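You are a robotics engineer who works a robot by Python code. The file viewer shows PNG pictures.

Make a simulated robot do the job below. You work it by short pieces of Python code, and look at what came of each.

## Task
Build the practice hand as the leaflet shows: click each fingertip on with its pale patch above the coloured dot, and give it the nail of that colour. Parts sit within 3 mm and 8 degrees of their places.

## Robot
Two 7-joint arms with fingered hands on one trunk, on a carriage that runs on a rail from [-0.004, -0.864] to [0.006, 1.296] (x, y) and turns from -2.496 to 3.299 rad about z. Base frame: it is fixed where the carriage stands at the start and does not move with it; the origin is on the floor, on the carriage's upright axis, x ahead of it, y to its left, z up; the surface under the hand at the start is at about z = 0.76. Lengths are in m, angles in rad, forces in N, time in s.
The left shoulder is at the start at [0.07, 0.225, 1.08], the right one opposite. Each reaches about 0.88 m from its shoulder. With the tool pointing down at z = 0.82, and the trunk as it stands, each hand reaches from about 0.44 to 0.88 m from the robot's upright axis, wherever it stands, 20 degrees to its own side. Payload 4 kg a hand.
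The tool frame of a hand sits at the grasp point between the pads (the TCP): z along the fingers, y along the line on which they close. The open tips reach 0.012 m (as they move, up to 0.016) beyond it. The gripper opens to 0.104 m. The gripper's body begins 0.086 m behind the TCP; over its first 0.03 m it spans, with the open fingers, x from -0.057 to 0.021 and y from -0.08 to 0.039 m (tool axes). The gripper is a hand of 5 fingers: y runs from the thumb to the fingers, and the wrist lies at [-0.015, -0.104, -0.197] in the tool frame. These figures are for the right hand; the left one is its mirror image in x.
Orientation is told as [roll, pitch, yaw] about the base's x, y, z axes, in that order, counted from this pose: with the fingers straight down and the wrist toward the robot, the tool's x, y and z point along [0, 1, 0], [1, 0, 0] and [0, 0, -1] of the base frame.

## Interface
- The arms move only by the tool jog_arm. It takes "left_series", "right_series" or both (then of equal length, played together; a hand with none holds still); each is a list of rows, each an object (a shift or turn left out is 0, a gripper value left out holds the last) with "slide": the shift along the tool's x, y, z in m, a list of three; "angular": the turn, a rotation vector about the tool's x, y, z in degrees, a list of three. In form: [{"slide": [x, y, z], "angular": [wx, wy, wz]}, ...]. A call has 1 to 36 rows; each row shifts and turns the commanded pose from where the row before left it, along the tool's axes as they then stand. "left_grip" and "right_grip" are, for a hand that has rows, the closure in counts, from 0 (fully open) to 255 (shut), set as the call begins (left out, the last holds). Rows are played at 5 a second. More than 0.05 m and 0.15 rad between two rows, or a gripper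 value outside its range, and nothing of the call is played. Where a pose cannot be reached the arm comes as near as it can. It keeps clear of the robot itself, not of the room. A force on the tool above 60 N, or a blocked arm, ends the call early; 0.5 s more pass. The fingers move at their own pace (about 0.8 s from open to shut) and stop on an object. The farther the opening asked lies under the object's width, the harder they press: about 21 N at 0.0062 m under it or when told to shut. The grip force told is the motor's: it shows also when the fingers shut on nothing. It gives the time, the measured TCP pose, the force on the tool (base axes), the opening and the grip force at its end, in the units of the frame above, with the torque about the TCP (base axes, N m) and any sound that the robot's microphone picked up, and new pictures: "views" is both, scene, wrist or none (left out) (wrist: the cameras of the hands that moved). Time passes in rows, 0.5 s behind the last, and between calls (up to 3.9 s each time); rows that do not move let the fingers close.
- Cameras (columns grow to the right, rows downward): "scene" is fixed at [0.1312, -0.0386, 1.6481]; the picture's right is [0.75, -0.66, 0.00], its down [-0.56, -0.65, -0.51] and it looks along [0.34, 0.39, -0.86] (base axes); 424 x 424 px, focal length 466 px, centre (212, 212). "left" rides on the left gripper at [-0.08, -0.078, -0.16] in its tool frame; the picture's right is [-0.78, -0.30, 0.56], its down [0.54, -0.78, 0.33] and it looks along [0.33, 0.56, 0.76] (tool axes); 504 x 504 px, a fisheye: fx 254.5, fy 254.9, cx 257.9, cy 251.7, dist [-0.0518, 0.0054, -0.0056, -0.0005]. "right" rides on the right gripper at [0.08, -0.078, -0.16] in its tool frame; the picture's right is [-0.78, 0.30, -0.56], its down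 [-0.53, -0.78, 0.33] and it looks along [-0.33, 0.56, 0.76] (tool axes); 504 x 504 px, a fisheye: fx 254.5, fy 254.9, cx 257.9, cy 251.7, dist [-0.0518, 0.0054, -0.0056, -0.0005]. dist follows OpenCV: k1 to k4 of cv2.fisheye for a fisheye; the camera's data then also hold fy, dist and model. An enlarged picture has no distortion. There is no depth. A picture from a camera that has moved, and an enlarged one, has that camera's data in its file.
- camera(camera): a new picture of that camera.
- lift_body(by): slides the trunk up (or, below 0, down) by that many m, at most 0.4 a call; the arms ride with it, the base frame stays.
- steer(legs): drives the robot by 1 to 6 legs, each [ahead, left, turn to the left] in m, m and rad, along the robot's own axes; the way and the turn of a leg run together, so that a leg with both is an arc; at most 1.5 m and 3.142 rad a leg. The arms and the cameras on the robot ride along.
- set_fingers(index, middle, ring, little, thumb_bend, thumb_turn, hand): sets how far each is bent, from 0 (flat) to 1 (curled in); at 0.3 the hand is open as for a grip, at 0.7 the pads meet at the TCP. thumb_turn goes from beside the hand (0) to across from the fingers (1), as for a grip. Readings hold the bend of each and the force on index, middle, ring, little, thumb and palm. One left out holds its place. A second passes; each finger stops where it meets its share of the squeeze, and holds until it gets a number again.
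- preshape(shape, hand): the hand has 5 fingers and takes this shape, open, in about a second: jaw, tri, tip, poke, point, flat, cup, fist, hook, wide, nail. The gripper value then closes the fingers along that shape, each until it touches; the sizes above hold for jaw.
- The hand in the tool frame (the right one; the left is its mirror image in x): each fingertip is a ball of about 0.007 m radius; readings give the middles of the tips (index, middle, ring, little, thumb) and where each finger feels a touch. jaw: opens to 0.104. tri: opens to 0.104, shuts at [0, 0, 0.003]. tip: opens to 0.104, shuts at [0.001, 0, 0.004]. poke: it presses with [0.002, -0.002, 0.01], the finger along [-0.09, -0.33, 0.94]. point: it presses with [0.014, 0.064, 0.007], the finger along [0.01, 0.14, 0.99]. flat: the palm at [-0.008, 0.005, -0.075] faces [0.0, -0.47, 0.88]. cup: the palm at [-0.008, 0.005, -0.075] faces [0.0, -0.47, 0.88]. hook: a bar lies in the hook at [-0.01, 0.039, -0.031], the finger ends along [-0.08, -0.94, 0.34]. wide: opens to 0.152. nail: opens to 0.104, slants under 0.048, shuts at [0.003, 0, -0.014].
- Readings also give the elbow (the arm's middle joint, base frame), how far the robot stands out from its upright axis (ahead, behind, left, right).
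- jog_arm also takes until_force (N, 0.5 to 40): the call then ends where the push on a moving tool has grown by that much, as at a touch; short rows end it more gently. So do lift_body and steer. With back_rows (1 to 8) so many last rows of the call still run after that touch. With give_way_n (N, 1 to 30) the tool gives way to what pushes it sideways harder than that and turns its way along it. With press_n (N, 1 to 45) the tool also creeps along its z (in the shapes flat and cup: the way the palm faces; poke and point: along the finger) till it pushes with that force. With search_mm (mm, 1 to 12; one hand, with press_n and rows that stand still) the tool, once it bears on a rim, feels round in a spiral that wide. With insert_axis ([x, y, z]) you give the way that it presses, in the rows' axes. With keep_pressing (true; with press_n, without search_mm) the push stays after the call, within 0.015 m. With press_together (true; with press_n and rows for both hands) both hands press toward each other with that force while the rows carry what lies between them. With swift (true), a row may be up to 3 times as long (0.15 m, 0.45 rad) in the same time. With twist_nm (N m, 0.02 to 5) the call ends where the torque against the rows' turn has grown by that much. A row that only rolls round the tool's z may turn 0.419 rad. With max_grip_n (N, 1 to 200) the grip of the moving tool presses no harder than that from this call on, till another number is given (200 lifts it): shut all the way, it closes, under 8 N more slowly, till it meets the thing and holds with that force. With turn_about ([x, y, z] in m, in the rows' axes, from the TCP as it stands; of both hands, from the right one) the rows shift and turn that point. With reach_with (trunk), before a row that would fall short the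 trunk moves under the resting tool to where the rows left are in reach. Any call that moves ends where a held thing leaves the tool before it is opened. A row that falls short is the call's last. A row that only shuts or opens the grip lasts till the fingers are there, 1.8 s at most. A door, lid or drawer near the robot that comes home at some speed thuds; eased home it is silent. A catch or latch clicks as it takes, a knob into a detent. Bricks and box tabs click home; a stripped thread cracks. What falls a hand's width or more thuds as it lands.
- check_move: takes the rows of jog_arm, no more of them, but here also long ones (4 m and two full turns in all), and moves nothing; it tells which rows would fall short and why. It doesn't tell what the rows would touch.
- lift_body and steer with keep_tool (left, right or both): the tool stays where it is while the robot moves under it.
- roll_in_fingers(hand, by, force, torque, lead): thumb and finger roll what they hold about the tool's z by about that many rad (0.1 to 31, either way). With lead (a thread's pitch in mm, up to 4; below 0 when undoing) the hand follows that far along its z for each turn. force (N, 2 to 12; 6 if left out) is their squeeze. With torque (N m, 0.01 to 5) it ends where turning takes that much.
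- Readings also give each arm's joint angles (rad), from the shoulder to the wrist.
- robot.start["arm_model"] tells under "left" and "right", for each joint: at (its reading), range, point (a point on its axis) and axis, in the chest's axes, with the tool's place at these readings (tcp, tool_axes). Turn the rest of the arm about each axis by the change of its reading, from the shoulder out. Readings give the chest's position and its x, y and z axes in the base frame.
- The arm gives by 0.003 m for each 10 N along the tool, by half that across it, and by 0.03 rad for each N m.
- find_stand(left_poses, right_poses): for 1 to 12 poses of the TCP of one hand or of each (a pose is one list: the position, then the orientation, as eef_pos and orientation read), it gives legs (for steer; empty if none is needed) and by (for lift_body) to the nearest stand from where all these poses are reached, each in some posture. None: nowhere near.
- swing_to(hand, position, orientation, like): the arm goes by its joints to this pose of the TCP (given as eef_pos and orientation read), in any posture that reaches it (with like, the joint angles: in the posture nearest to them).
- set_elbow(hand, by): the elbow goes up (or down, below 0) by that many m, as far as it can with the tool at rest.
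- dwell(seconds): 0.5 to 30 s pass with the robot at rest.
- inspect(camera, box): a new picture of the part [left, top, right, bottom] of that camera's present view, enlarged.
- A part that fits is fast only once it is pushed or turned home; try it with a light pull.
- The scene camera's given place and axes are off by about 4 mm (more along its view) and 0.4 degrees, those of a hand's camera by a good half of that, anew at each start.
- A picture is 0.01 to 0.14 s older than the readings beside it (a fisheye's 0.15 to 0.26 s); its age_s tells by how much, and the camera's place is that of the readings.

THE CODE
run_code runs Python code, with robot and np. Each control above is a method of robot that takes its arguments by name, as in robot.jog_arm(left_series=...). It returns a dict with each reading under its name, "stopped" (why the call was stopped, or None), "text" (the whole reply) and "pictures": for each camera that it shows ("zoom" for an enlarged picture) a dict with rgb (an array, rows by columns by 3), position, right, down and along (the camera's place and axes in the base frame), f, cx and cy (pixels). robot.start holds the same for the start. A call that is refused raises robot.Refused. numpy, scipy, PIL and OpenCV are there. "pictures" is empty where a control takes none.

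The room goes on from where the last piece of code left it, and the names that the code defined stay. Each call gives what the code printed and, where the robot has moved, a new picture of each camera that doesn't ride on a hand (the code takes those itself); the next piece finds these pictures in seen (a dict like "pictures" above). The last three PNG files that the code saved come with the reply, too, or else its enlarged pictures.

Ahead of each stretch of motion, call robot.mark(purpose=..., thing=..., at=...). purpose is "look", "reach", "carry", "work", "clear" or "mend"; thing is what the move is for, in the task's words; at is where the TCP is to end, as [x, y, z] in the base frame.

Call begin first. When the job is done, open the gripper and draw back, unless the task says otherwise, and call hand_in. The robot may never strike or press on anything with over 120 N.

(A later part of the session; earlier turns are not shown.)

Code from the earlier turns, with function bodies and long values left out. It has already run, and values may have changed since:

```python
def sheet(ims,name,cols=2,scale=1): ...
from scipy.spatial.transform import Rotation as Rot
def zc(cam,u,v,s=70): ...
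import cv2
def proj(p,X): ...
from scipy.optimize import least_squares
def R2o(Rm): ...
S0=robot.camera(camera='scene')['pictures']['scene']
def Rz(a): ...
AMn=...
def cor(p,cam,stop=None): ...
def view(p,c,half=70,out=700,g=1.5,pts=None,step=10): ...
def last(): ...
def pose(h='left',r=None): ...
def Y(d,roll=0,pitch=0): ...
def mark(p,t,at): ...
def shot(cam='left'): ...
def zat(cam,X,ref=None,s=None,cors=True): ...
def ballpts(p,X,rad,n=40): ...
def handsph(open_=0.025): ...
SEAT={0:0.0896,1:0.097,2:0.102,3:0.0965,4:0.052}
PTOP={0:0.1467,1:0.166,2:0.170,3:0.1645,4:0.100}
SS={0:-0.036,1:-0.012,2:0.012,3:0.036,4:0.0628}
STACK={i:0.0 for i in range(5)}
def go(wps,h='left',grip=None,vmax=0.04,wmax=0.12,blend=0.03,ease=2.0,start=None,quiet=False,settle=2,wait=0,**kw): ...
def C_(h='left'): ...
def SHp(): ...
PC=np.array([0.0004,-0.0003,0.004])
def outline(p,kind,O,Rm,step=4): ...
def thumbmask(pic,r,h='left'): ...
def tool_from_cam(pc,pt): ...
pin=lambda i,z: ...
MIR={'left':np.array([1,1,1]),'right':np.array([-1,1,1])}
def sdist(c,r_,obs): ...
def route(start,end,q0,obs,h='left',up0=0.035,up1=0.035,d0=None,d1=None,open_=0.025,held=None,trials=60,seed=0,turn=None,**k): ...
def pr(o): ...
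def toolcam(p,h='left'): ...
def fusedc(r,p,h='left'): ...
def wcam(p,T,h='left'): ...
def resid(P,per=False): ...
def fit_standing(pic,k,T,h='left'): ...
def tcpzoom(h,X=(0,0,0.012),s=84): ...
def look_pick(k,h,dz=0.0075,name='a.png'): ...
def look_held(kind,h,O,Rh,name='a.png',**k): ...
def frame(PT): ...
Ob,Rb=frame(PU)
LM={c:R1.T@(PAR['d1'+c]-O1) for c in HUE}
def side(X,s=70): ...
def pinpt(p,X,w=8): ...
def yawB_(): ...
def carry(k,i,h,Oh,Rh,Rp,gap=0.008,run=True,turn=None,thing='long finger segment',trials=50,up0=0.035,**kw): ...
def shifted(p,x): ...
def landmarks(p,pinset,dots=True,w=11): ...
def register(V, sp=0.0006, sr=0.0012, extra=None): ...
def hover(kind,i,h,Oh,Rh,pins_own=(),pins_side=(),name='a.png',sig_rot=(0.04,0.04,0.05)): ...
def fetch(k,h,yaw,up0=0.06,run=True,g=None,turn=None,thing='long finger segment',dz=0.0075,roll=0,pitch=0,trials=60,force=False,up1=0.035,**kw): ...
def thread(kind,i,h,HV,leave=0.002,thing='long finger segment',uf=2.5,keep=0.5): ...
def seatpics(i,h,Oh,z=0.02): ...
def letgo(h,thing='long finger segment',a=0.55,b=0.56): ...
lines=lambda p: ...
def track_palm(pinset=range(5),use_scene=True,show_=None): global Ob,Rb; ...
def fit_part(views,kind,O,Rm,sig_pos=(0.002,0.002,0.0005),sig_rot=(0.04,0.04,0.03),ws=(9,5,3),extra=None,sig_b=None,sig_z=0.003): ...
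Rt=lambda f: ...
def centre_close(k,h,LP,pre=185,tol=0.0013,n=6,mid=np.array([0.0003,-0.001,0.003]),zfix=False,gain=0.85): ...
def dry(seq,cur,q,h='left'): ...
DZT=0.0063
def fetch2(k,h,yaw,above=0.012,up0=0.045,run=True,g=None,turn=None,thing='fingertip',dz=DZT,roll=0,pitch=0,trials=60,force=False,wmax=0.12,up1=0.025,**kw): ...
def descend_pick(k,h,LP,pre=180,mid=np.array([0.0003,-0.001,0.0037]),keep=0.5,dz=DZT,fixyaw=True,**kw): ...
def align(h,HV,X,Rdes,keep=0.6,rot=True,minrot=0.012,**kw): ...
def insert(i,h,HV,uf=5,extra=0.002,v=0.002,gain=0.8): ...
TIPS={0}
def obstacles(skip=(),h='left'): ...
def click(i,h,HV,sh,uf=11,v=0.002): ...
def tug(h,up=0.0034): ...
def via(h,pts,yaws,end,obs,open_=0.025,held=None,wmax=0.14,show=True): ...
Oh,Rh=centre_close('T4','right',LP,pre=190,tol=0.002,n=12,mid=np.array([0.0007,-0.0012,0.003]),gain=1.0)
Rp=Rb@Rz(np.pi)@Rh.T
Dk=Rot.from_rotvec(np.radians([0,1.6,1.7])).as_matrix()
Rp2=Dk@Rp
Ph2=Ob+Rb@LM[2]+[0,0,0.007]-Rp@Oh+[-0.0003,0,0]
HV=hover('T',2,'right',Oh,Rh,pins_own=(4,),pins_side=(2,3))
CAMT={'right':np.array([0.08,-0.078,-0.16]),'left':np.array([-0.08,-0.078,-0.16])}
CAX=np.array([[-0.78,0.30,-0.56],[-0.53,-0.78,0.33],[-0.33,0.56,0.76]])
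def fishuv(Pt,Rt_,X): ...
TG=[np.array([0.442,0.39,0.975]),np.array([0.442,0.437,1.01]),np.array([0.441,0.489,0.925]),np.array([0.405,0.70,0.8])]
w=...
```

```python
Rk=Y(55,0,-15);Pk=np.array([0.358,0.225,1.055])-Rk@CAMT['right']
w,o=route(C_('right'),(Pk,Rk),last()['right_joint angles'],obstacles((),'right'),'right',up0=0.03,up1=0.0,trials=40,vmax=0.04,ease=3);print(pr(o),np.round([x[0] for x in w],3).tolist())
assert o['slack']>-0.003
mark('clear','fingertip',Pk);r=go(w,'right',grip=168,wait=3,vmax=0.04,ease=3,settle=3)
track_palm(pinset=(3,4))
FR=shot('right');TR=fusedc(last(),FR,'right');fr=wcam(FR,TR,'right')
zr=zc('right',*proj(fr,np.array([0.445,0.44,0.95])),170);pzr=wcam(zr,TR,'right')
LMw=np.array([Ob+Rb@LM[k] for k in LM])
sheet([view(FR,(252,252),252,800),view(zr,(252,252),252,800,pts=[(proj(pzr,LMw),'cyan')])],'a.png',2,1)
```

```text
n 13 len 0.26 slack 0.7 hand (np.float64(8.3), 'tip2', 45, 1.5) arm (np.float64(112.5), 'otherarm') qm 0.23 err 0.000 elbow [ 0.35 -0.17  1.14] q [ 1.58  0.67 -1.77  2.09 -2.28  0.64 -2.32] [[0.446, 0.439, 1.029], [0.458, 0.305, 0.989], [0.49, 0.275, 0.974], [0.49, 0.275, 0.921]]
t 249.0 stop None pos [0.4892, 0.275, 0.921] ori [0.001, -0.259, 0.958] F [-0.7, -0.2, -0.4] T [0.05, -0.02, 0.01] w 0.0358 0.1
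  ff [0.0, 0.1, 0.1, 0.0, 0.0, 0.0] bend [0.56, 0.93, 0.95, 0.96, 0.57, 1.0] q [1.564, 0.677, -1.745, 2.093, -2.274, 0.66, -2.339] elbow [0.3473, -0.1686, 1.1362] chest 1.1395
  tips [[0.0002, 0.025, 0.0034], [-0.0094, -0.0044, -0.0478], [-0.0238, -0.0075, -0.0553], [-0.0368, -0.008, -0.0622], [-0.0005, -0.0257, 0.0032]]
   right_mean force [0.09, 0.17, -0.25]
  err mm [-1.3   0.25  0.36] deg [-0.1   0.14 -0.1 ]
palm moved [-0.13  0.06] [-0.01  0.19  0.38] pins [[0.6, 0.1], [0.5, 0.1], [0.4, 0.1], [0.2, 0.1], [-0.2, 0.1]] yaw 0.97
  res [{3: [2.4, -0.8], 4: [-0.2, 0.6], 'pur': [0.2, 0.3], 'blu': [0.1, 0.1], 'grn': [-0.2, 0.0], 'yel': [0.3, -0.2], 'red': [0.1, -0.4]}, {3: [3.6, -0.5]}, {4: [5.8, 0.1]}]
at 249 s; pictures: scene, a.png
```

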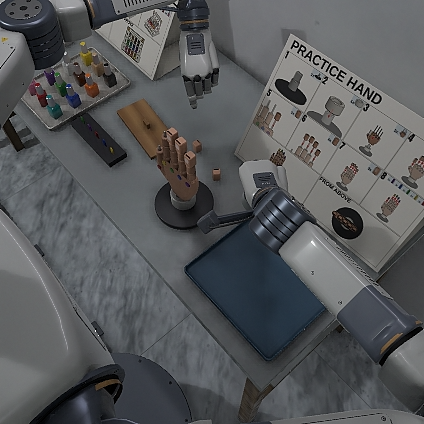

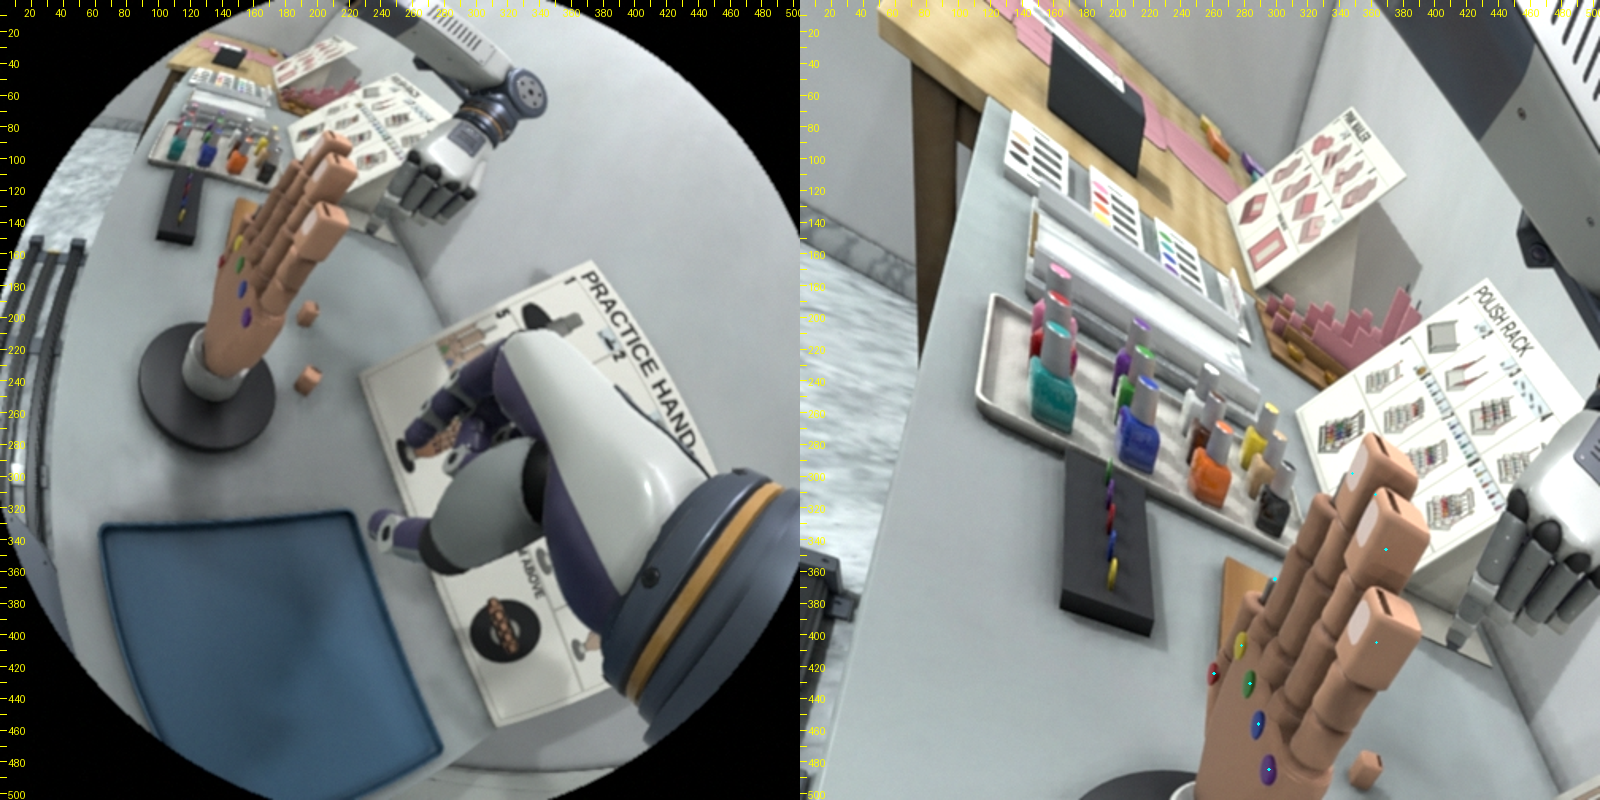

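```python
from scipy.ndimage import map_coordinates,gaussian_filter
SLX=(0.0036,0.0067);SLY=0.00628;hT=SHp()['hT']
def slot_lines():
    a,b=SLX;return [(np.array([a,-SLY,0]),np.array([a,SLY,0])),(np.array([b,SLY,0]),np.array([b,-SLY,0])),(np.array([a,SLY,0]),np.array([b,SLY,0])),(np.array([b,-SLY,0]),np.array([a,-SLY,0]))]
def slot_meas(p,C,Rs,w,mask=None):
    g=gaussian_filter(p['rgb'].astype(float)@[0.6,0.3,0.1],0.7);cen=proj(p,C+Rs@np.array([np.mean(SLX),0,0]));E=[]
    for j,(A,B) in enumerate(slot_lines()):
        ua,ub=proj(p,C+Rs@A),proj(p,C+Rs@B);t=(ub-ua)/np.linalg.norm(ub-ua);n=np.array([t[1],-t[0]]);n*=np.sign(n@((ua+ub)/2-cen))
        for f in(np.linspace(.12,.88,9) if j<2 else np.linspace(.3,.7,3)):
            u=ua+(ub-ua)*f
            if mask and mask(u): continue
            s=np.arange(-w,w+.01,.25);v=map_coordinates(g,(u[:,None]+n[:,None]*s)[::-1],order=1);d=np.gradient(v,s);k=int((d*np.exp(-(s/w/1.5)**2)).argmax())
            if 1<k<len(s)-2 and d[k]>3:
                ww=np.clip(d[max(k-5,0):k+6]-0.5*d[k],0,None);E.append((*(u+n*(ww@s[max(k-5,0):k+6])/ww.sum()),j,*n))
    return np.array(E).reshape(-1,5)
def slot_res(p,E,C,Rs):
    L=[(proj(p,C+Rs@A),proj(p,C+Rs@B)) for A,B in slot_lines()];o=[]
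    for e in E:
        ua,ub=L[int(e[2])];t=(ub-ua)/np.linalg.norm(ub-ua);n=np.array([t[1],-t[0]]);n*=np.sign(n@e[3:5]);o.append(n@(e[:2]-ua))
    return np.array(o)*np.linalg.norm(C-p['position'])/p['f']
def slot_fit(views,C,Rs,ws=(7,4,2.5),sp=(.002,.002,.002),sy=0.06):
    x=np.zeros(4+len(views));un=lambda x:(C+x[:3],Rz(x[3])@Rs)
    for w in ws:
        Es=[slot_meas(p,*un(x),w,m) for p,m in views]
        f=lambda x:np.r_[np.concatenate([(slot_res(p,E,*un(x))-x[4+j])/0.0001 for j,((p,m),E) in enumerate(zip(views,Es))]),x[:3]/sp,x[3]/sy,x[4:]/0.0001]
        s=least_squares(f,x,loss='soft_l1',x_scale=[1e-3]*3+[.02]+[1e-4]*len(views));x=s.x
    return (*un(x),Es,[float(np.round(np.std(slot_res(p,E,*un(x)))*1e3,2)) for (p,m),E in zip(views,Es)])
slot_poly=lambda p,C,Rs:proj(p,np.array([C+Rs@(A+(B-A)*f) for A,B in slot_lines() for f in np.linspace(0,1,6)]))
TOP={}
ims=[];RV={}
for i in(0,1,2):
    C=Ob+Rb@np.array([0,SS[i],SEAT[i]+STACK[i]]);Rs=Rb@Rz(np.pi)
    V=[cor(zat('scene',C,ref=S0,s=70),'scene'),side(C,70),wcam(zc('right',*proj(fr,C),70),TR,'right')];RV[i]=V
    C2,R2,Es,rs=slot_fit([(V[0],None),(V[1],None)],C,Rs);TOP[i]=(C2,R2);print(i,np.round((C2-C)*1e3,2),np.round(np.degrees(np.arctan2(R2[1,0],R2[0,0]))%360,1),rs,[len(E) for E in Es])
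    ims+=[view(p_,proj(p_,C2),60,400,pts=[(slot_poly(p_,C2,R2),'lime')]+([(Es[j][:,:2],'red')] if j<2 else [])) for j,p_ in enumerate(V)]
sheet(ims,'a.png',3,1)
```

```text
numpy/_core/_methods.py:222: RuntimeWarning: Degrees of freedom <= 0 for slice
  ret = _var(a, axis=axis, dtype=dtype, out=out, ddof=ddof,
numpy/_core/_methods.py:180: RuntimeWarning: invalid value encountered in divide
  arrmean = um.true_divide(arrmean, div, out=arrmean,
numpy/_core/_methods.py:214: RuntimeWarning: invalid value encountered in scalar divide
  ret = ret.dtype.type(ret / rcount)
0 [-0.37 -0.82  0.1 ] 180.9 [0.04, nan] [24, 0]
1 [-0.09 -0.13 -1.2 ] 178.7 [0.04, 0.25] [24, 9]
2 [-0.04  0.05 -1.17] 181.6 [0.05, 0.27] [24, 22]
at 249 s; pictures: a.png
```

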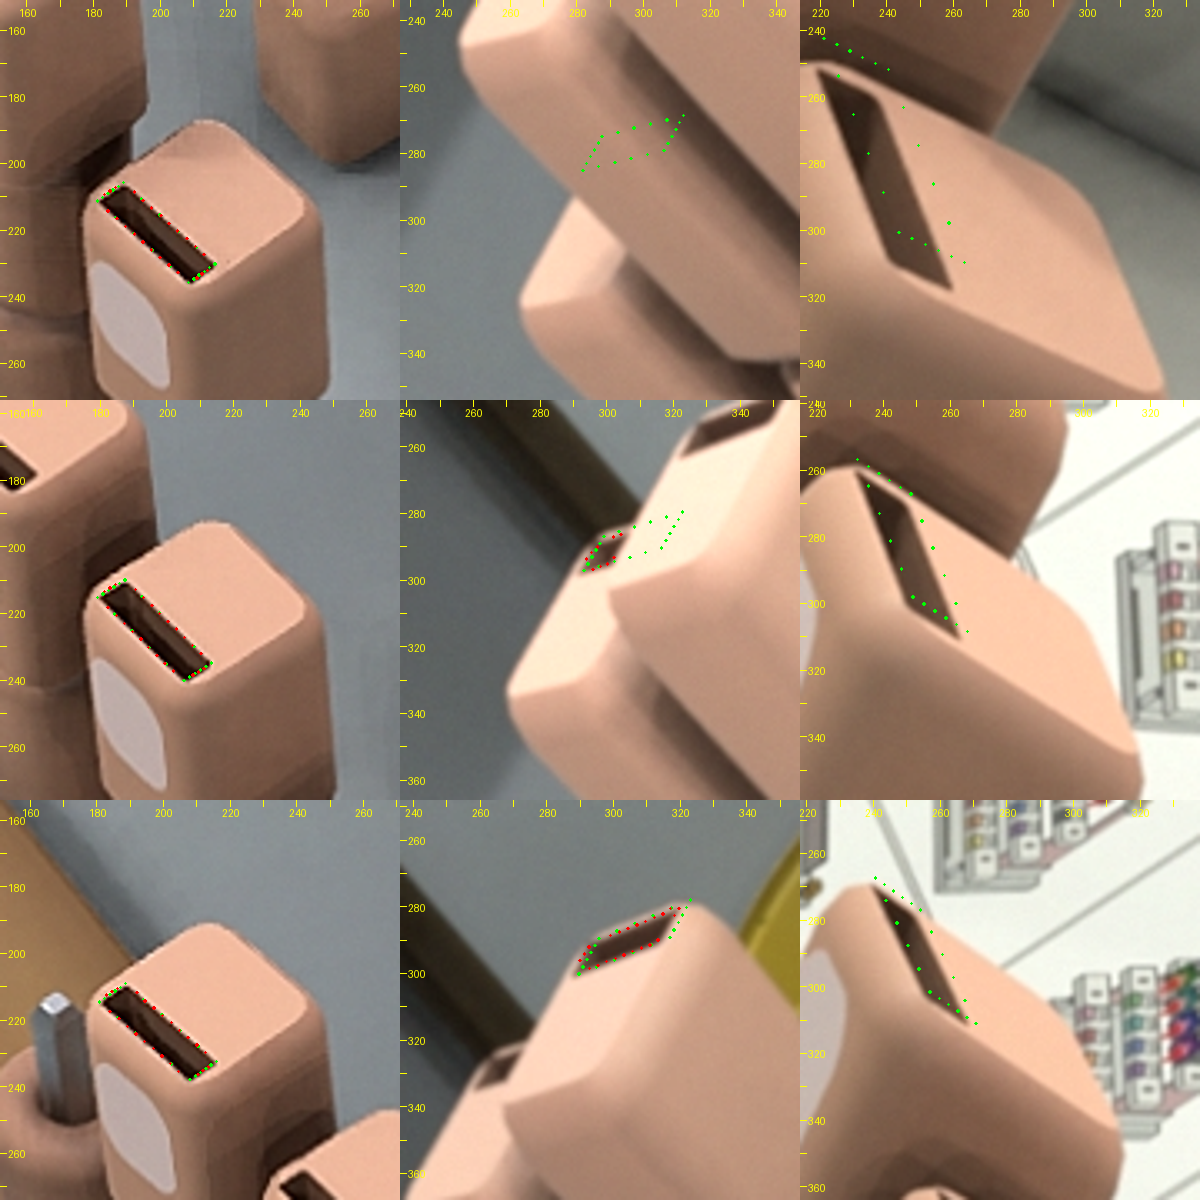

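```python
for i in(0,1,2): STACK[i]-=0.0012
C=Ob+Rb@np.array([0,SS[0],SEAT[0]+STACK[0]]);TOP[0]=slot_fit([(RV[0][0],None)],C,Rb@Rz(np.pi),sp=(.002,.002,.0001))[:2]
zd=wcam(zc('right',*proj(fr,Ob+Rb@LM['grn']),90),TR,'right');od=landmarks(zd,(),True);print({k:np.round(proj(zd,Ob+Rb@LM[k])-v,1) for k,v in od.items()})
x=np.zeros(6)
for w_ in(10,5,3):
    Es=[slot_meas(shifted(RV[i][2],x),*TOP[i],w_) for i in(0,1,2)]
    f=lambda x:np.r_[np.concatenate([slot_res(shifted(RV[i][2],x),Es[i],*TOP[i])/0.0004 for i in(0,1,2)]),np.concatenate([(proj(shifted(zd,x),Ob+Rb@LM[k])-v)/2.0 for k,v in od.items()]),x[:3]/0.001,x[3:]/0.003]
    s=least_squares(f,x,loss='soft_l1',x_scale=1e-3);x=s.x
print(np.round(x*1e3,2),[np.round(slot_res(shifted(RV[i][2],x),Es[i],*TOP[i]).std()*1e3,2) for i in(0,1,2)],{k:np.round(proj(shifted(zd,x),Ob+Rb@LM[k])-v,1) for k,v in od.items()})
TS=tool_from_cam(shifted(RV[0][2],x),toolcam(zc('right',*proj(fr,Ob+Rb@np.array([0,SS[0],SEAT[0]+STACK[0]+0.0012])),70),'right'));print((TS[0]-TR[0])*1e3,np.degrees(Rot.from_matrix(TS[1]@TR[1].T).as_rotvec()))
side_left=side
def side(X,s=70): return wcam(zc('right',*proj(wcam(FR,TS,'right'),X),s),TS,'right')
ims=[]
for i in(0,1,2): p_=side(TOP[i][0]);ims.append(view(p_,proj(p_,TOP[i][0]),80,450,pts=[(slot_poly(p_,*TOP[i]),'lime')]))
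p_=side(Ob+Rb@LM[4]);ims.append(view(p_,proj(p_,Ob+Rb@LM[4]),120,450,pts=[(proj(p_,LMw),'lime')]));sheet(ims,'a.png',4,1)
q=last()['left_joint angles'];print(q,C_('left')[0])
cur,q2=dry([('T2',Y(-126),4,Y(1,-15),(None,None)),('T1',Y(-185.3),3,Y(1),(-1,1))],C_('left'),q,'left')
```

```text
{'pur': array([ 0.7, -1. ]), 'blu': array([ 1.2, -0.5]), 'grn': array([ 1. , -0.1]), 'yel': array([ 2.1, -0. ]), 'red': array([ 1.4, -0.2])}
[-0.3  -0.02  0.49 -0.2  -0.33 -1.69] [np.float64(0.07), np.float64(0.08), np.float64(0.06)] {'pur': array([-0.3, -0.4]), 'blu': array([0.1, 0.2]), 'grn': array([-0.1,  0.6]), 'yel': array([0.9, 0.7]), 'red': array([0.2, 0.3])}
[-0.1688 -0.2736  0.5219] [-0.0113 -0.019  -0.097 ]
[1.504, 0.691, -1.566, 0.904, 2.157, -1.756, -1.929] [0.59  0.555 0.905]
T2 n 9 len 0.25 slack 3.0 hand (np.float64(16.7), 'base', 60, 9.0) arm (np.float64(71.0), 'leaflet') qm 0.20 err 0.000 elbow [0.35 0.66 1.07] q [ 1.31  0.61 -1.61  1.15  2.1  -1.4  -1.78]
  -> 4 n 22 len 0.24 slack -1.1 hand (np.float64(9.1), 'fing3', 46, 18.5) arm (np.float64(75.9), 'leaflet') qm 0.12 err 0.000 elbow [0.15 0.81 1.15] q [ 1.69  1.4  -1.75  2.39  1.05 -1.01  1.26]
T1 n 30 len 0.28 slack 1.9 hand (np.float64(7.7), 'fing4', 45, 1.0) arm (np.float64(28.5), 'leaflet') qm 0.07 err 0.000 elbow [0.38 0.6  1.08] q [ 1.4   0.42 -1.8   0.8   1.85 -1.87 -2.85]
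  -> 3 n 30 len 0.29 slack 1.3 hand (np.float64(12.2), 'pin3', 46, 25.0) arm (np.float64(33.3), 'leaflet') qm 0.10 err 0.000 elbow [0.23 0.78 1.2 ] q [ 1.92  1.11 -1.7   2.4   1.19 -1.42  1.34]
at 249 s; pictures: a.png
```

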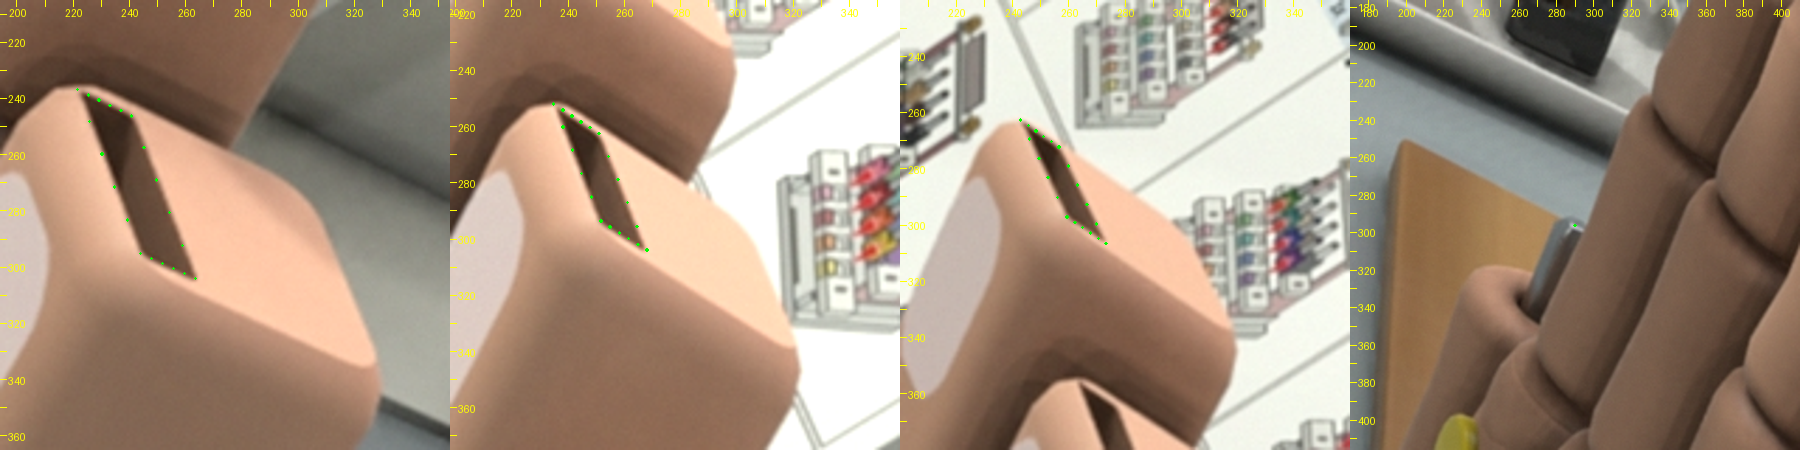

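```python
ob=obstacles(('pin4',),'left')
for op in(0.014,0.025):
  c0,r0=handsph(op)
  for roll in(0,-6,-10,-15):
    Rk=Y(1,roll);Pk=pin(4,Ob[2]+PTOP[4]-0.0125+hT-DZT-0.002)-Rk@PC
    print(op,roll,sdist(Pk+c0@Rk.T,r0,ob))
for roll in(-8,):
    cur,q2=dry([('T2',Y(-126,roll),4,Y(1,roll),(None,None))],C_('left'),q,'left')
```

```text
0.014 0 (np.float64(0.011107694088125791), 'fing3', np.int64(61))
0.014 -6 (np.float64(0.011185326381000145), 'fing3', np.int64(61))
0.014 -10 (np.float64(0.011257492818468816), 'fing3', np.int64(61))
0.014 -15 (np.float64(0.011369845674764957), 'fing3', np.int64(61))
0.025 0 (np.float64(0.017496450126188348), 'fing3', np.int64(37))
0.025 -6 (np.float64(0.017979566365908584), 'fing3', np.int64(60))
0.025 -10 (np.float64(0.01803793850426179), 'fing3', np.int64(60))
0.025 -15 (np.float64(0.018128916194758912), 'fing3', np.int64(60))
T2 n 9 len 0.25 slack 3.0 hand (np.float64(17.0), 'base', 60, 9.0) arm (np.float64(44.6), 'leaflet') qm 0.20 err 0.000 elbow [0.37 0.63 1.07] q [ 1.33  0.51 -1.64  1.01  2.12 -1.53 -1.74]
  -> 4 n 22 len 0.26 slack -0.3 hand (np.float64(8.3), 'fing3', 98, 20.0) arm (np.float64(49.8), 'leaflet') qm 0.10 err 0.000 elbow [0.17 0.8  1.15] q [ 1.73  1.32 -1.77  2.41  1.   -1.14  1.29]
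at 249 s; pictures: none, as the robot has not moved
```

```python
cur,q2=dry([('T2',Y(-126),4,Y(1),(None,None))],C_('left'),q,'left');print('at seat',np.round(q2,2),AMn['left']['rg'].T)
w=fetch2('T2','left',-126,up0=0.0,run=False)
```

```text
T2 n 9 len 0.25 slack 3.0 hand (np.float64(16.7), 'base', 60, 9.0) arm (np.float64(71.0), 'leaflet') qm 0.20 err 0.000 elbow [0.35 0.66 1.07] q [ 1.31  0.61 -1.61  1.15  2.1  -1.4  -1.78]
  -> 4 n 24 len 0.33 slack -3.3 hand (np.float64(10.0), 'fing3', 98, 22.0) arm (np.float64(75.8), 'leaflet') qm 0.09 err 0.000 elbow [0.21 0.79 1.16] q [ 1.74  1.22 -1.77  2.42  0.96 -1.3   1.32]
at seat [ 1.71  1.22 -1.79  2.42  0.9  -1.28  1.34] [[-1.1519 -0.4014 -2.5656  0.0349 -2.8623 -2.0071 -3.002 ]
 [ 2.9671  2.5656  2.5656  2.5133  2.8623  2.0071  3.002 ]]
n 8 len 0.17 slack 3.0 hand (np.float64(23.2), 'base', 60, 8.0) arm (np.float64(76.7), 'leaflet') qm 0.27 err 0.000 elbow [0.35 0.66 1.07] q [ 1.33  0.62 -1.61  1.17  2.11 -1.42 -1.76] [[0.59, 0.555, 0.905], [0.57, 0.494, 0.863], [0.549, 0.434, 0.822], [0.549, 0.434, 0.797]]
at 249 s; pictures: none, as the robot has not moved
```

```python
r=fetch2('T2','left',-126,up0=0.0,g=168)
LP=look_pick('T2','left',dz=DZT)
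```

```text
n 8 len 0.17 slack 3.0 hand (np.float64(23.2), 'base', 60, 8.0) arm (np.float64(76.7), 'leaflet') qm 0.27 err 0.000 elbow [0.35 0.66 1.07] q [ 1.33  0.62 -1.61  1.17  2.11 -1.42 -1.76] [[0.59, 0.555, 0.905], [0.57, 0.494, 0.863], [0.549, 0.434, 0.822], [0.549, 0.434, 0.797]]
t 251.1 stop None pos [0.5492, 0.4342, 0.7994] ori [-0.002, 0.002, -2.2] F [-0.3, -0.2, -0.6] T [-0.02, -0.01, -0.02] w 0.0361 0.2
  ff [0.0, 0.1, 0.1, 0.0, 0.0, 0.0] bend [0.56, 0.93, 0.95, 0.96, 0.56, 1.0] q [1.332, 0.627, -1.588, 1.189, 2.1, -1.429, -1.742] elbow [0.3499, 0.6647, 1.0688] chest 1.1358
  tips [[0.0006, 0.0252, 0.0046], [0.0092, -0.0039, -0.047], [0.0247, -0.0069, -0.0562], [0.0358, -0.009, -0.0625], [0.0005, -0.026, 0.0028]]
   left_mean force [-0.1, 0.09, -0.33]
  err mm [0.01 0.69 2.61] deg [ 0.16  0.03 -0.05]
T2 world [0.5499 0.4333 0.7602] vs map [ 0.2 -0.2] (coarse [ 0.1 -0.1 -0.1] ) grasp pt in tool [ 0.0011 -0.0002  0.0184] tips mid [ 0.0005 -0.0004  0.0037] yaw 54.46445288090456
at 251 s; pictures: scene, a.png
```

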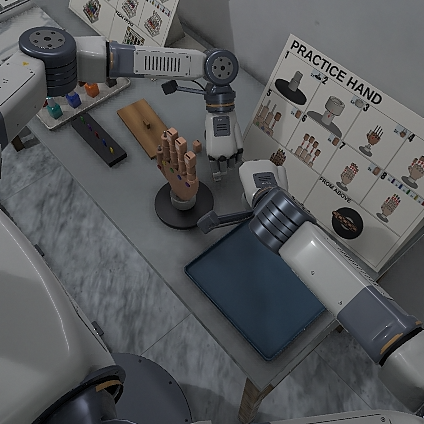

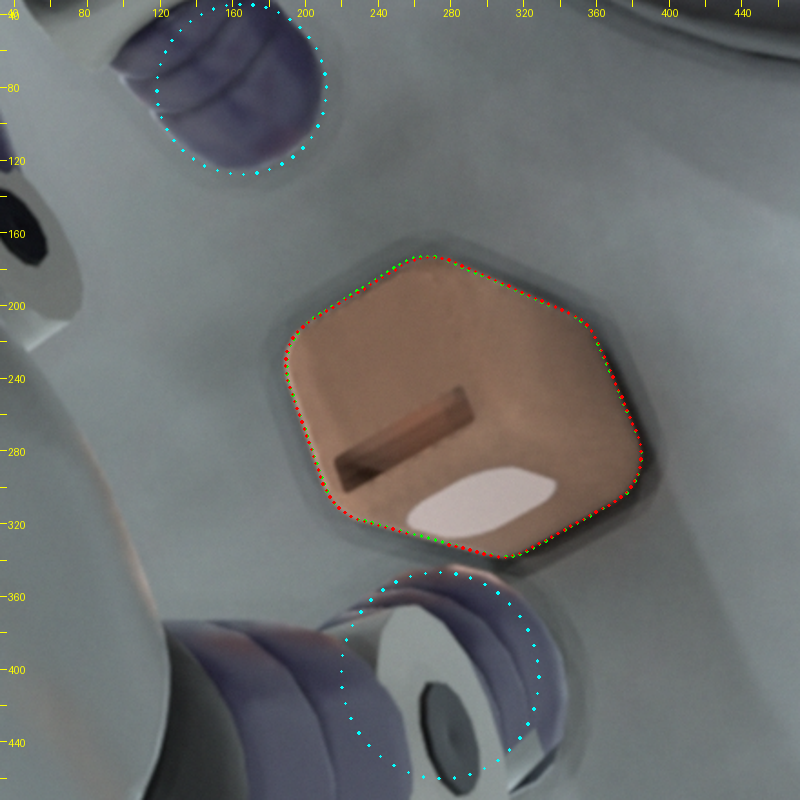

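```python
print(MIR)
LP=descend_pick('T2','left',LP,mid=np.array([0.0001,-0.0006,0.0034]),keep=0.5)
Oh,Rh=centre_close('T2','left',LP,pre=190,tol=0.002,n=12,mid=np.array([0.0001,-0.0006,0.003]),gain=1.0)
print('patch dir in tool',Rh[:,0],'axis',Rh[:,2])
Rp=Rb@Rz(np.pi)@Rh.T;print(np.degrees(R2o(Rp)))
w=carry('T2',4,'left',Oh,Rh,Rp,gap=0.007,thing='fingertip',run=False,trials=120)
```

```text
{'left': array([1, 1, 1]), 'right': array([-1,  1,  1])}
yaw error deg -0.5
t 252.1 stop None pos [0.5498, 0.434, 0.7829] ori [-0.002, 0.001, -2.201] F [0.5, -0.7, 0.2] T [0.01, -0.04, -0.02] w 0.0319 0.0
  ff [0.1, 0.0, 0.1, 0.0, 0.0, 0.1] bend [0.58, 0.93, 0.95, 0.96, 0.58, 1.0] q [1.314, 0.613, -1.607, 1.161, 2.101, -1.408, -1.77] elbow [0.3544, 0.6553, 1.0627] chest 1.1367
  tips [[0.0, 0.0217, 0.0042], [0.0092, -0.0039, -0.047], [0.0247, -0.0069, -0.0562], [0.0357, -0.0078, -0.0622], [-0.0006, -0.0232, 0.003]]
  err mm [ 0.03  1.08 -0.18] deg [ 0.11  0.06 -0.11]
T2 world [0.5493 0.4364 0.7596] vs map [-0.4  2.9] (coarse [-0.1  0.   0.3] ) grasp pt in tool [-0.0012 -0.0016  0.0028] tips mid [-0.0003 -0.0007  0.0036] yaw 53.397360957912746
t 253.4 stop None pos [0.55, 0.4343, 0.7834] ori [-0.002, 0.002, -2.2] F [0.5, 0.8, 0.3] T [0.03, 0.01, 0.02] w 0.0165 12.3
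  ff [8.5, 0.1, 0.0, 0.0, 8.5, 0.1] bend [0.65, 0.95, 0.97, 0.98, 0.63, 1.0] q [1.316, 0.613, -1.607, 1.162, 2.101, -1.408, -1.768] elbow [0.3544, 0.6553, 1.0627] chest 1.1367
  tips [[-0.0011, 0.0134, 0.0044], [0.0094, -0.0034, -0.0503], [0.0245, -0.0069, -0.0574], [0.0363, -0.0084, -0.064], [-0.0013, -0.0139, 0.0021]]
   left_mean force [-0.02, -0.1, 0.12]
   left_touch [[-0.0012, 0.0088, 0.0028], None, None, None, [-0.0001, -0.0078, 0.002]]
held [ 0.0002 -0.0004  0.0233] moved [ 1.4  1.2 -0.2] turn [-1.3 -0.4 -0.2] sd [0.0002 0.0003 0.0005 0.0097 0.0074 0.011 ]
patch dir in tool [ 0.0064 -0.9997  0.0243] axis [ 0.0051 -0.0243 -0.9997]
[0.2986 1.4368 1.3391]
n 23 len 0.24 slack 2.3 hand (np.float64(9.2), 'fing3', 98, 21.0) arm (np.float64(73.2), 'leaflet') qm 0.11 err 0.000 elbow [0.21 0.79 1.16] q [ 1.69  1.21 -1.7   2.4   0.99 -1.34  1.3 ] [[0.55, 0.433, 0.832], [0.503, 0.489, 0.917], [0.446, 0.489, 0.961], [0.446, 0.489, 0.942]]
at 253 s; pictures: scene, a.png, b.png
```

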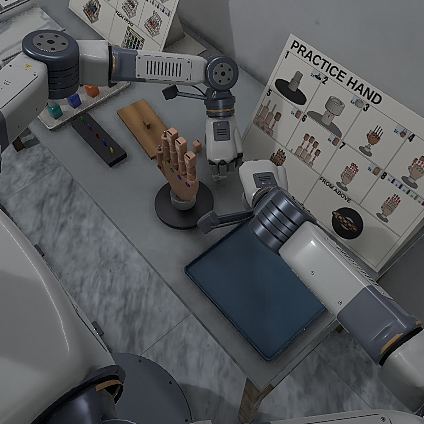

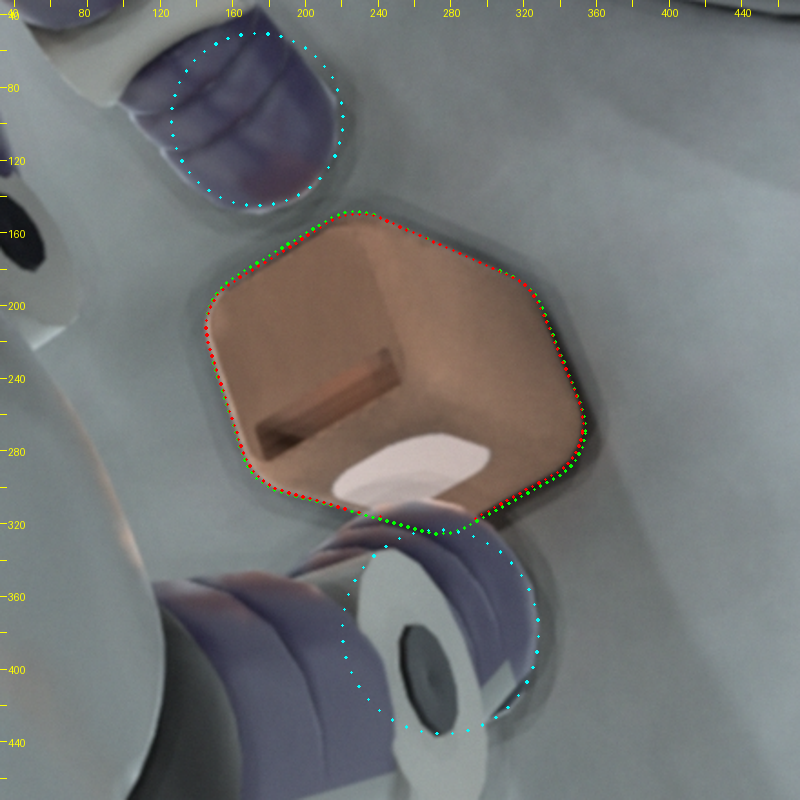

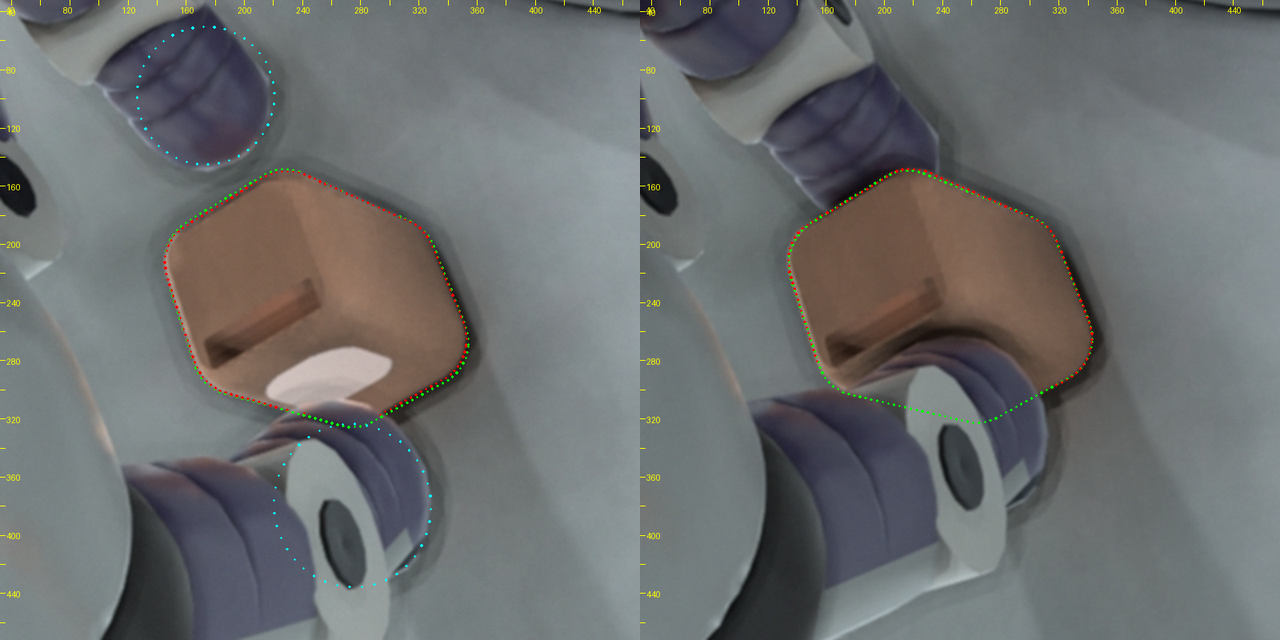

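```python
Ph=Ob+Rb@LM[4]+[0,0,0.007]-Rp@Oh;held=np.array([Oh+Rh[:,2]*z for z in(0.009,0.018)])
w,o=via('left',[(0.55,0.436,0.825),(0.52,0.505,0.915),(Ph[0]+0.004,Ph[1]+0.008,0.963)],[-122,-62,-3],(Ph,Rp),obstacles((),'left'),open_=0.015,held=held,wmax=0.12)
assert o['slack']>-0.003 and o['err']<0.002
mark('carry','fingertip',Ph-[0,0,0.019]);r=go(w,'left',vmax=0.04,wmax=0.12,ease=3)
HV=hover('T',4,'left',Oh,Rh,pins_own=(3,),pins_side=())
```

```text
n 23 len 0.26 slack 2.7 hand (np.float64(21.5), 'base', 61, 0.5) arm (np.float64(73.9), 'leaflet') qm 0.11 err 0.000 elbow [0.21 0.79 1.15] q [ 1.67  1.21 -1.67  2.4   0.99 -1.34  1.29]
23 every row is in reach
left fingertips at the last pose, as now bent (base frame): [[0.459, 0.489, 0.939], [0.443, 0.499, 0.993], [0.44, 0.515, 1.001], [0.439, 0.526, 1.007], [0.432, 0.489, 0.941]]
[[ 1.32  0.62 -1.6   1.16  2.1  -1.4  -1.76]
 [ 1.38  0.75 -1.58  1.34  2.12 -1.32 -1.52]
 [ 1.43  0.93 -1.59  1.55  2.08 -1.13 -1.18]
 [ 1.5   1.09 -1.61  1.74  1.97 -0.98 -0.8 ]
 [ 1.59  1.22 -1.66  1.93  1.73 -0.88 -0.3 ]
 [ 1.65  1.29 -1.68  2.14  1.38 -0.91  0.32]
 [ 1.68  1.3  -1.66  2.32  1.13 -1.11  0.87]
 [ 1.68  1.22 -1.67  2.4   1.01 -1.33  1.26]]
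t 258.6 stop None pos [0.4471, 0.4906, 0.942] ori [0.004, 0.025, 0.02] F [0.3, 0.4, 0.3] T [-0.05, 0.0, 0.0] w 0.0147 12.4
  ff [9.9, 0.1, 0.0, 0.0, 9.9, 0.0] bend [0.66, 1.0, 1.0, 1.0, 0.65, 1.0] q [1.646, 1.211, -1.649, 2.403, 0.986, -1.349, 1.288] elbow [0.211, 0.7931, 1.1511] chest 1.1409
  tips [[-0.0018, 0.0128, 0.0051], [0.0088, -0.0023, -0.0591], [0.0248, -0.0046, -0.0644], [0.0362, -0.0065, -0.0701], [-0.0017, -0.0141, 0.0032]]
   left_mean force [0.25, -0.25, -0.29]
   left_touch [[-0.0016, 0.0085, 0.004], None, None, None, [-0.0023, -0.0089, 0.0027]]
  err mm [ 0.84  1.41 -0.47] deg [-0.07 -0.01 -0.19]
own reg ['blu', 'grn', 'yel', 'red'] [ 0.1  0.4  0.  -0.1  0.5 -0.5 -0.5  0.2] [-0.1 -0.3 -0.1] side reg [] [] [0. 0. 0.]
size bias mm [-0.04 -0.03] own z 1.51
bottom - pin top mm [ 0.04 -1.71  6.79] tilt deg (top toward x,y) [-0.7 -0.3] yaw -177.9 n [104, 46] sd [ 0.2  0.3  0.2  9.   9.  13.1] vs prior [-0.5 -2.3  0.3]
at 259 s; pictures: scene, a.png
```

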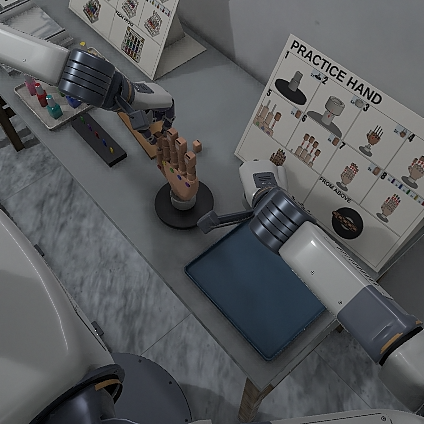

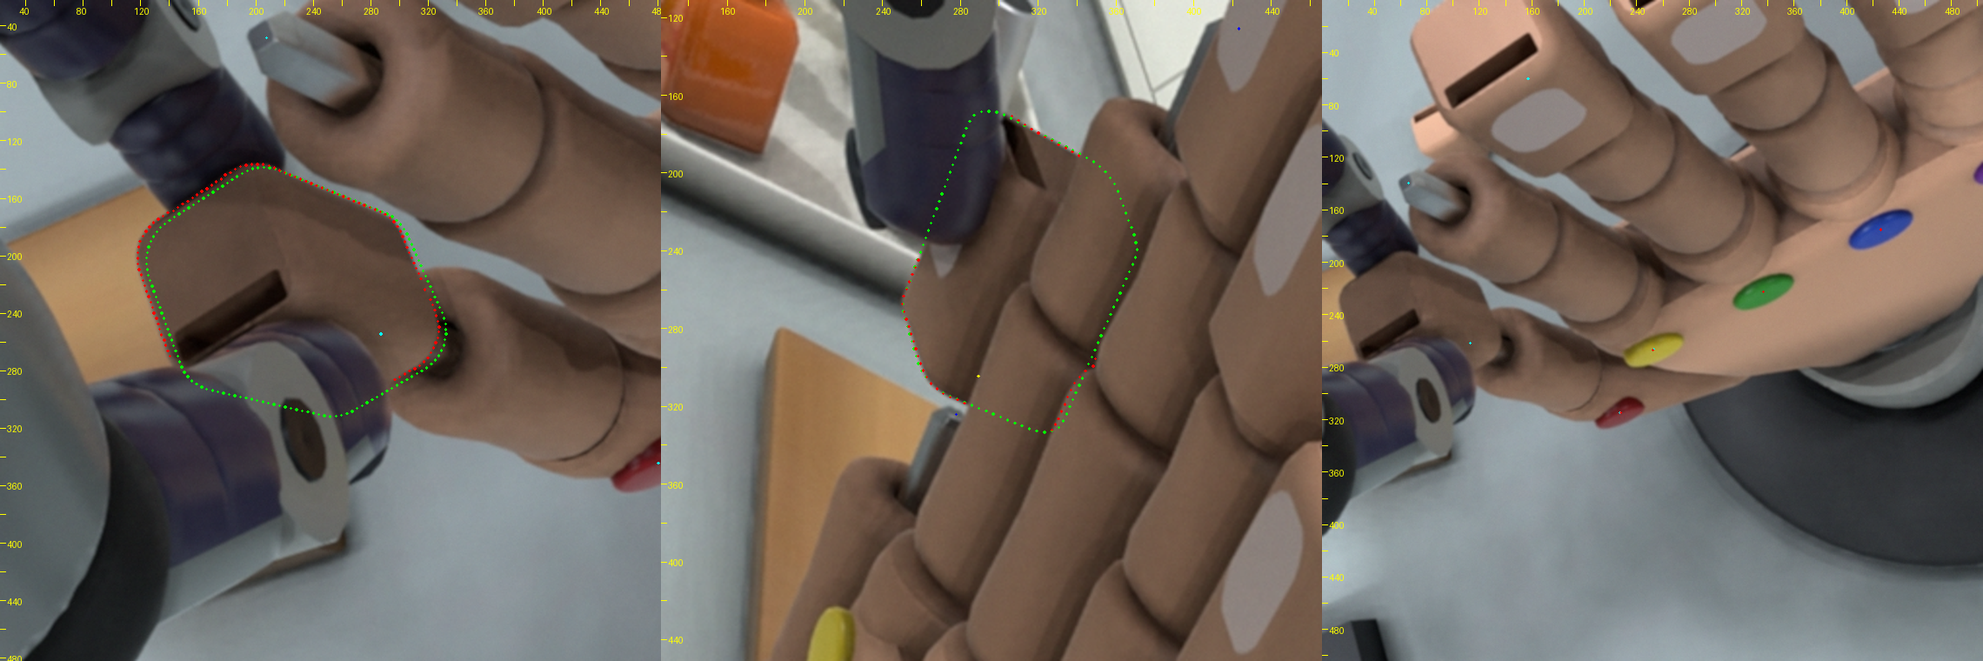

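```python
def regcam(h,T0,slots,fish=None,dots=True,sp=0.0008,sr=0.002,w0=9,masks={}):
    fish=fish or shot(h);fw=wcam(fish,T0,h);V={}
    inim=lambda uv:np.linalg.norm(uv-[258,252])<265 and uv.min()>5 and uv.max()<499
    for i in slots:
        uv=proj(fw,TOP[i][0])
        if inim(uv): V[i]=zc(h,*uv,80)
    zd=zc(h,*proj(fw,Ob+Rb@(LM['grn']+LM['yel'])/2),120 if h=='left' else 90);od=landmarks(wcam(zd,T0,h),(),True) if dots else {}
    Tx=lambda x:(T0[0]+x[:3],Rot.from_rotvec(x[3:]).as_matrix()@T0[1]);x=np.zeros(6)
    for w_ in(w0,5,3):
        Es={i:slot_meas(wcam(V[i],Tx(x),h),*TOP[i],w_,masks.get(i)) for i in V}
        def rr(x):
            T_=Tx(x);pd=wcam(zd,T_,h)
            return [slot_res(wcam(V[i],T_,h),Es[i],*TOP[i]) for i in V],{k:(proj(pd,Ob+Rb@LM[k])-v)*np.linalg.norm(Ob+Rb@LM[k]-pd['position'])/pd['f'] for k,v in od.items()}
        def f(x): a,b=rr(x);return np.concatenate([e/0.0003 for e in a]+[e/0.0004 for e in b.values()]+[x[:3]/sp,x[3:]/sr])
        x=least_squares(f,x,loss='soft_l1',x_scale=1e-3).x
    a,b=rr(x);print(h,'reg',np.round(x*1e3,1),'slots',{i:(len(e),round(float(np.sqrt((e**2).mean()))*1e3,2)) for i,e in zip(V,a) if len(e)},'dots',{k:np.round(v*1e3,1).tolist() for k,v in b.items()})
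    return Tx(x),fw
def fingmask(p,T,h,r,grow=0.0):
    ft=np.array(r[h+'_fingertips']);FM=[]
    for j in(0,4):
        t=ft[j];sg=1 if j==0 else -1;FM.append(cv2.convexHull(np.concatenate([ballpts(p,T[0]+T[1]@c,rr+grow) for c,rr in((t,0.008),(t+[0,sg*0.008,-0.015],0.0095))]).astype(np.float32)))
    return FM
def rowmask(p,idx):
    FM=[]
    for i in idx:
        zt=SEAT[i]+STACK[i];FM.append(cv2.convexHull(np.concatenate([ballpts(p,Ob+Rb@np.array([0,SS[i],z]),0.0100) for z in(SEAT[i],zt-0.006)]).astype(np.float32)))
        if i in TIPS: FM.append(cv2.convexHull(np.concatenate([ballpts(p,Ob+Rb@np.array([sx*0.005,SS[i]+sy*0.005,zt-z]),0.0048) for sx in(-1,1) for sy in(-1,1) for z in(0.0035,0.024)]).astype(np.float32)))
        else: FM.append(cv2.convexHull(np.concatenate([ballpts(p,Ob+Rb@np.array([0,SS[i],z]),0.0035) for z in(zt,PTOP[i])]).astype(np.float32)))
    return FM
inany=lambda FM:(lambda q:any(cv2.pointPolygonTest(m,(float(q[0]),float(q[1])),False)>=0 for m in FM))
def hoverL(i,Oh,Rh,own_slots=(1,2),side_slots=(0,1,2)):
    global TS
    h='left';pic=tcpzoom(h,Oh*0.75);T0=fusedc(last(),pic,h);T2,_=regcam(h,T0,own_slots);po=wcam(pic,T2,h)
    TS,_=regcam('right',TS,side_slots,FR);X=Ob+Rb@LM[i];ps=side(X+[0,0,0.01],70)
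    ms=inany(fingmask(ps,T2,h,last())[1:]+rowmask(ps,range(i)));mo0=thumbmask(pic,last(),h);mo1=inany(rowmask(po,range(i)))
    O0_,R0_=T2[0]+T2[1]@Oh,T2[1]@Rh
    Ow,Rw,Es,sdv=fit_part([(po,lambda q:mo0(q) or mo1(q),0.00015),(ps,ms,0.00015)],'T',O0_,R0_,sig_pos=(.002,.002,.0015),ws=(10,6,3),sig_z=0.0003,sig_b=0.00015)
    d=Ow-X;print('bottom - pin top mm',np.round(d*1e3,2),'tilt',np.round(np.degrees(Rw[:2,2]),1),'yaw',np.round(np.degrees(np.arctan2(Rw[1,0],Rw[0,0]))%360,1),'n',[len(E) for E in Es],'sd',np.round(sdv*1e3,1),'vs prior',np.round((Ow-O0_)*1e3,1))
    LMw=np.array([Ob+Rb@LM[k] for k in LM]);ax=X+np.outer(np.linspace(-0.012,0,5),[0,0,1.])
    sheet([view(po,(252,252),230,760,step=20,pts=[(outline(po,'T',Ow,Rw),'lime'),(Es[0][:,:2],'red'),(proj(po,np.r_[LMw,ax]),'cyan')]),view(ps,proj(ps,X+[0,0,0.012]),150,760,step=20,pts=[(outline(ps,'T',Ow,Rw),'lime'),(Es[1][:,:2],'red'),(proj(ps,np.r_[LMw,ax]),'cyan'),(proj(ps,Ow),'yellow')])],'a.png',2,1)
    return dict(d=d,Ow=Ow,Rw=Rw,T=T2,Oh=T2[1].T@(Ow-T2[0]),Rh=T2[1].T@Rw)
HV=hoverL(4,Oh,Rh)
```

```text
left reg [-0.1 -0.3 -0.5  0.7 -0.3  0.2] slots {1: (24, 0.04), 2: (24, 0.03)} dots {'pur': [-0.1, -0.0], 'blu': [0.1, 0.1], 'grn': [-0.1, -0.0], 'yel': [0.0, -0.1], 'red': [-0.2, 0.1]}
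right reg [ 0.1 -0.3  0.4 -0.4 -1.1 -0.9] slots {0: (24, 0.06), 1: (24, 0.07), 2: (23, 0.09)} dots {'pur': [-0.0, -0.1], 'blu': [0.1, 0.1], 'grn': [0.2, 0.2], 'yel': [0.3, 0.2], 'red': [-0.1, -0.0]}
size bias mm [0.03 0.01] own z -0.04
bottom - pin top mm [ 0.59 -1.2   6.78] tilt [-0.9 -0.5] yaw 181.5 n [78, 30] sd [ 0.2  0.2  0.2 10.7 12.8 10.2] vs prior [ 0.1 -1.8  0.7]
at 259 s; pictures: a.png
```

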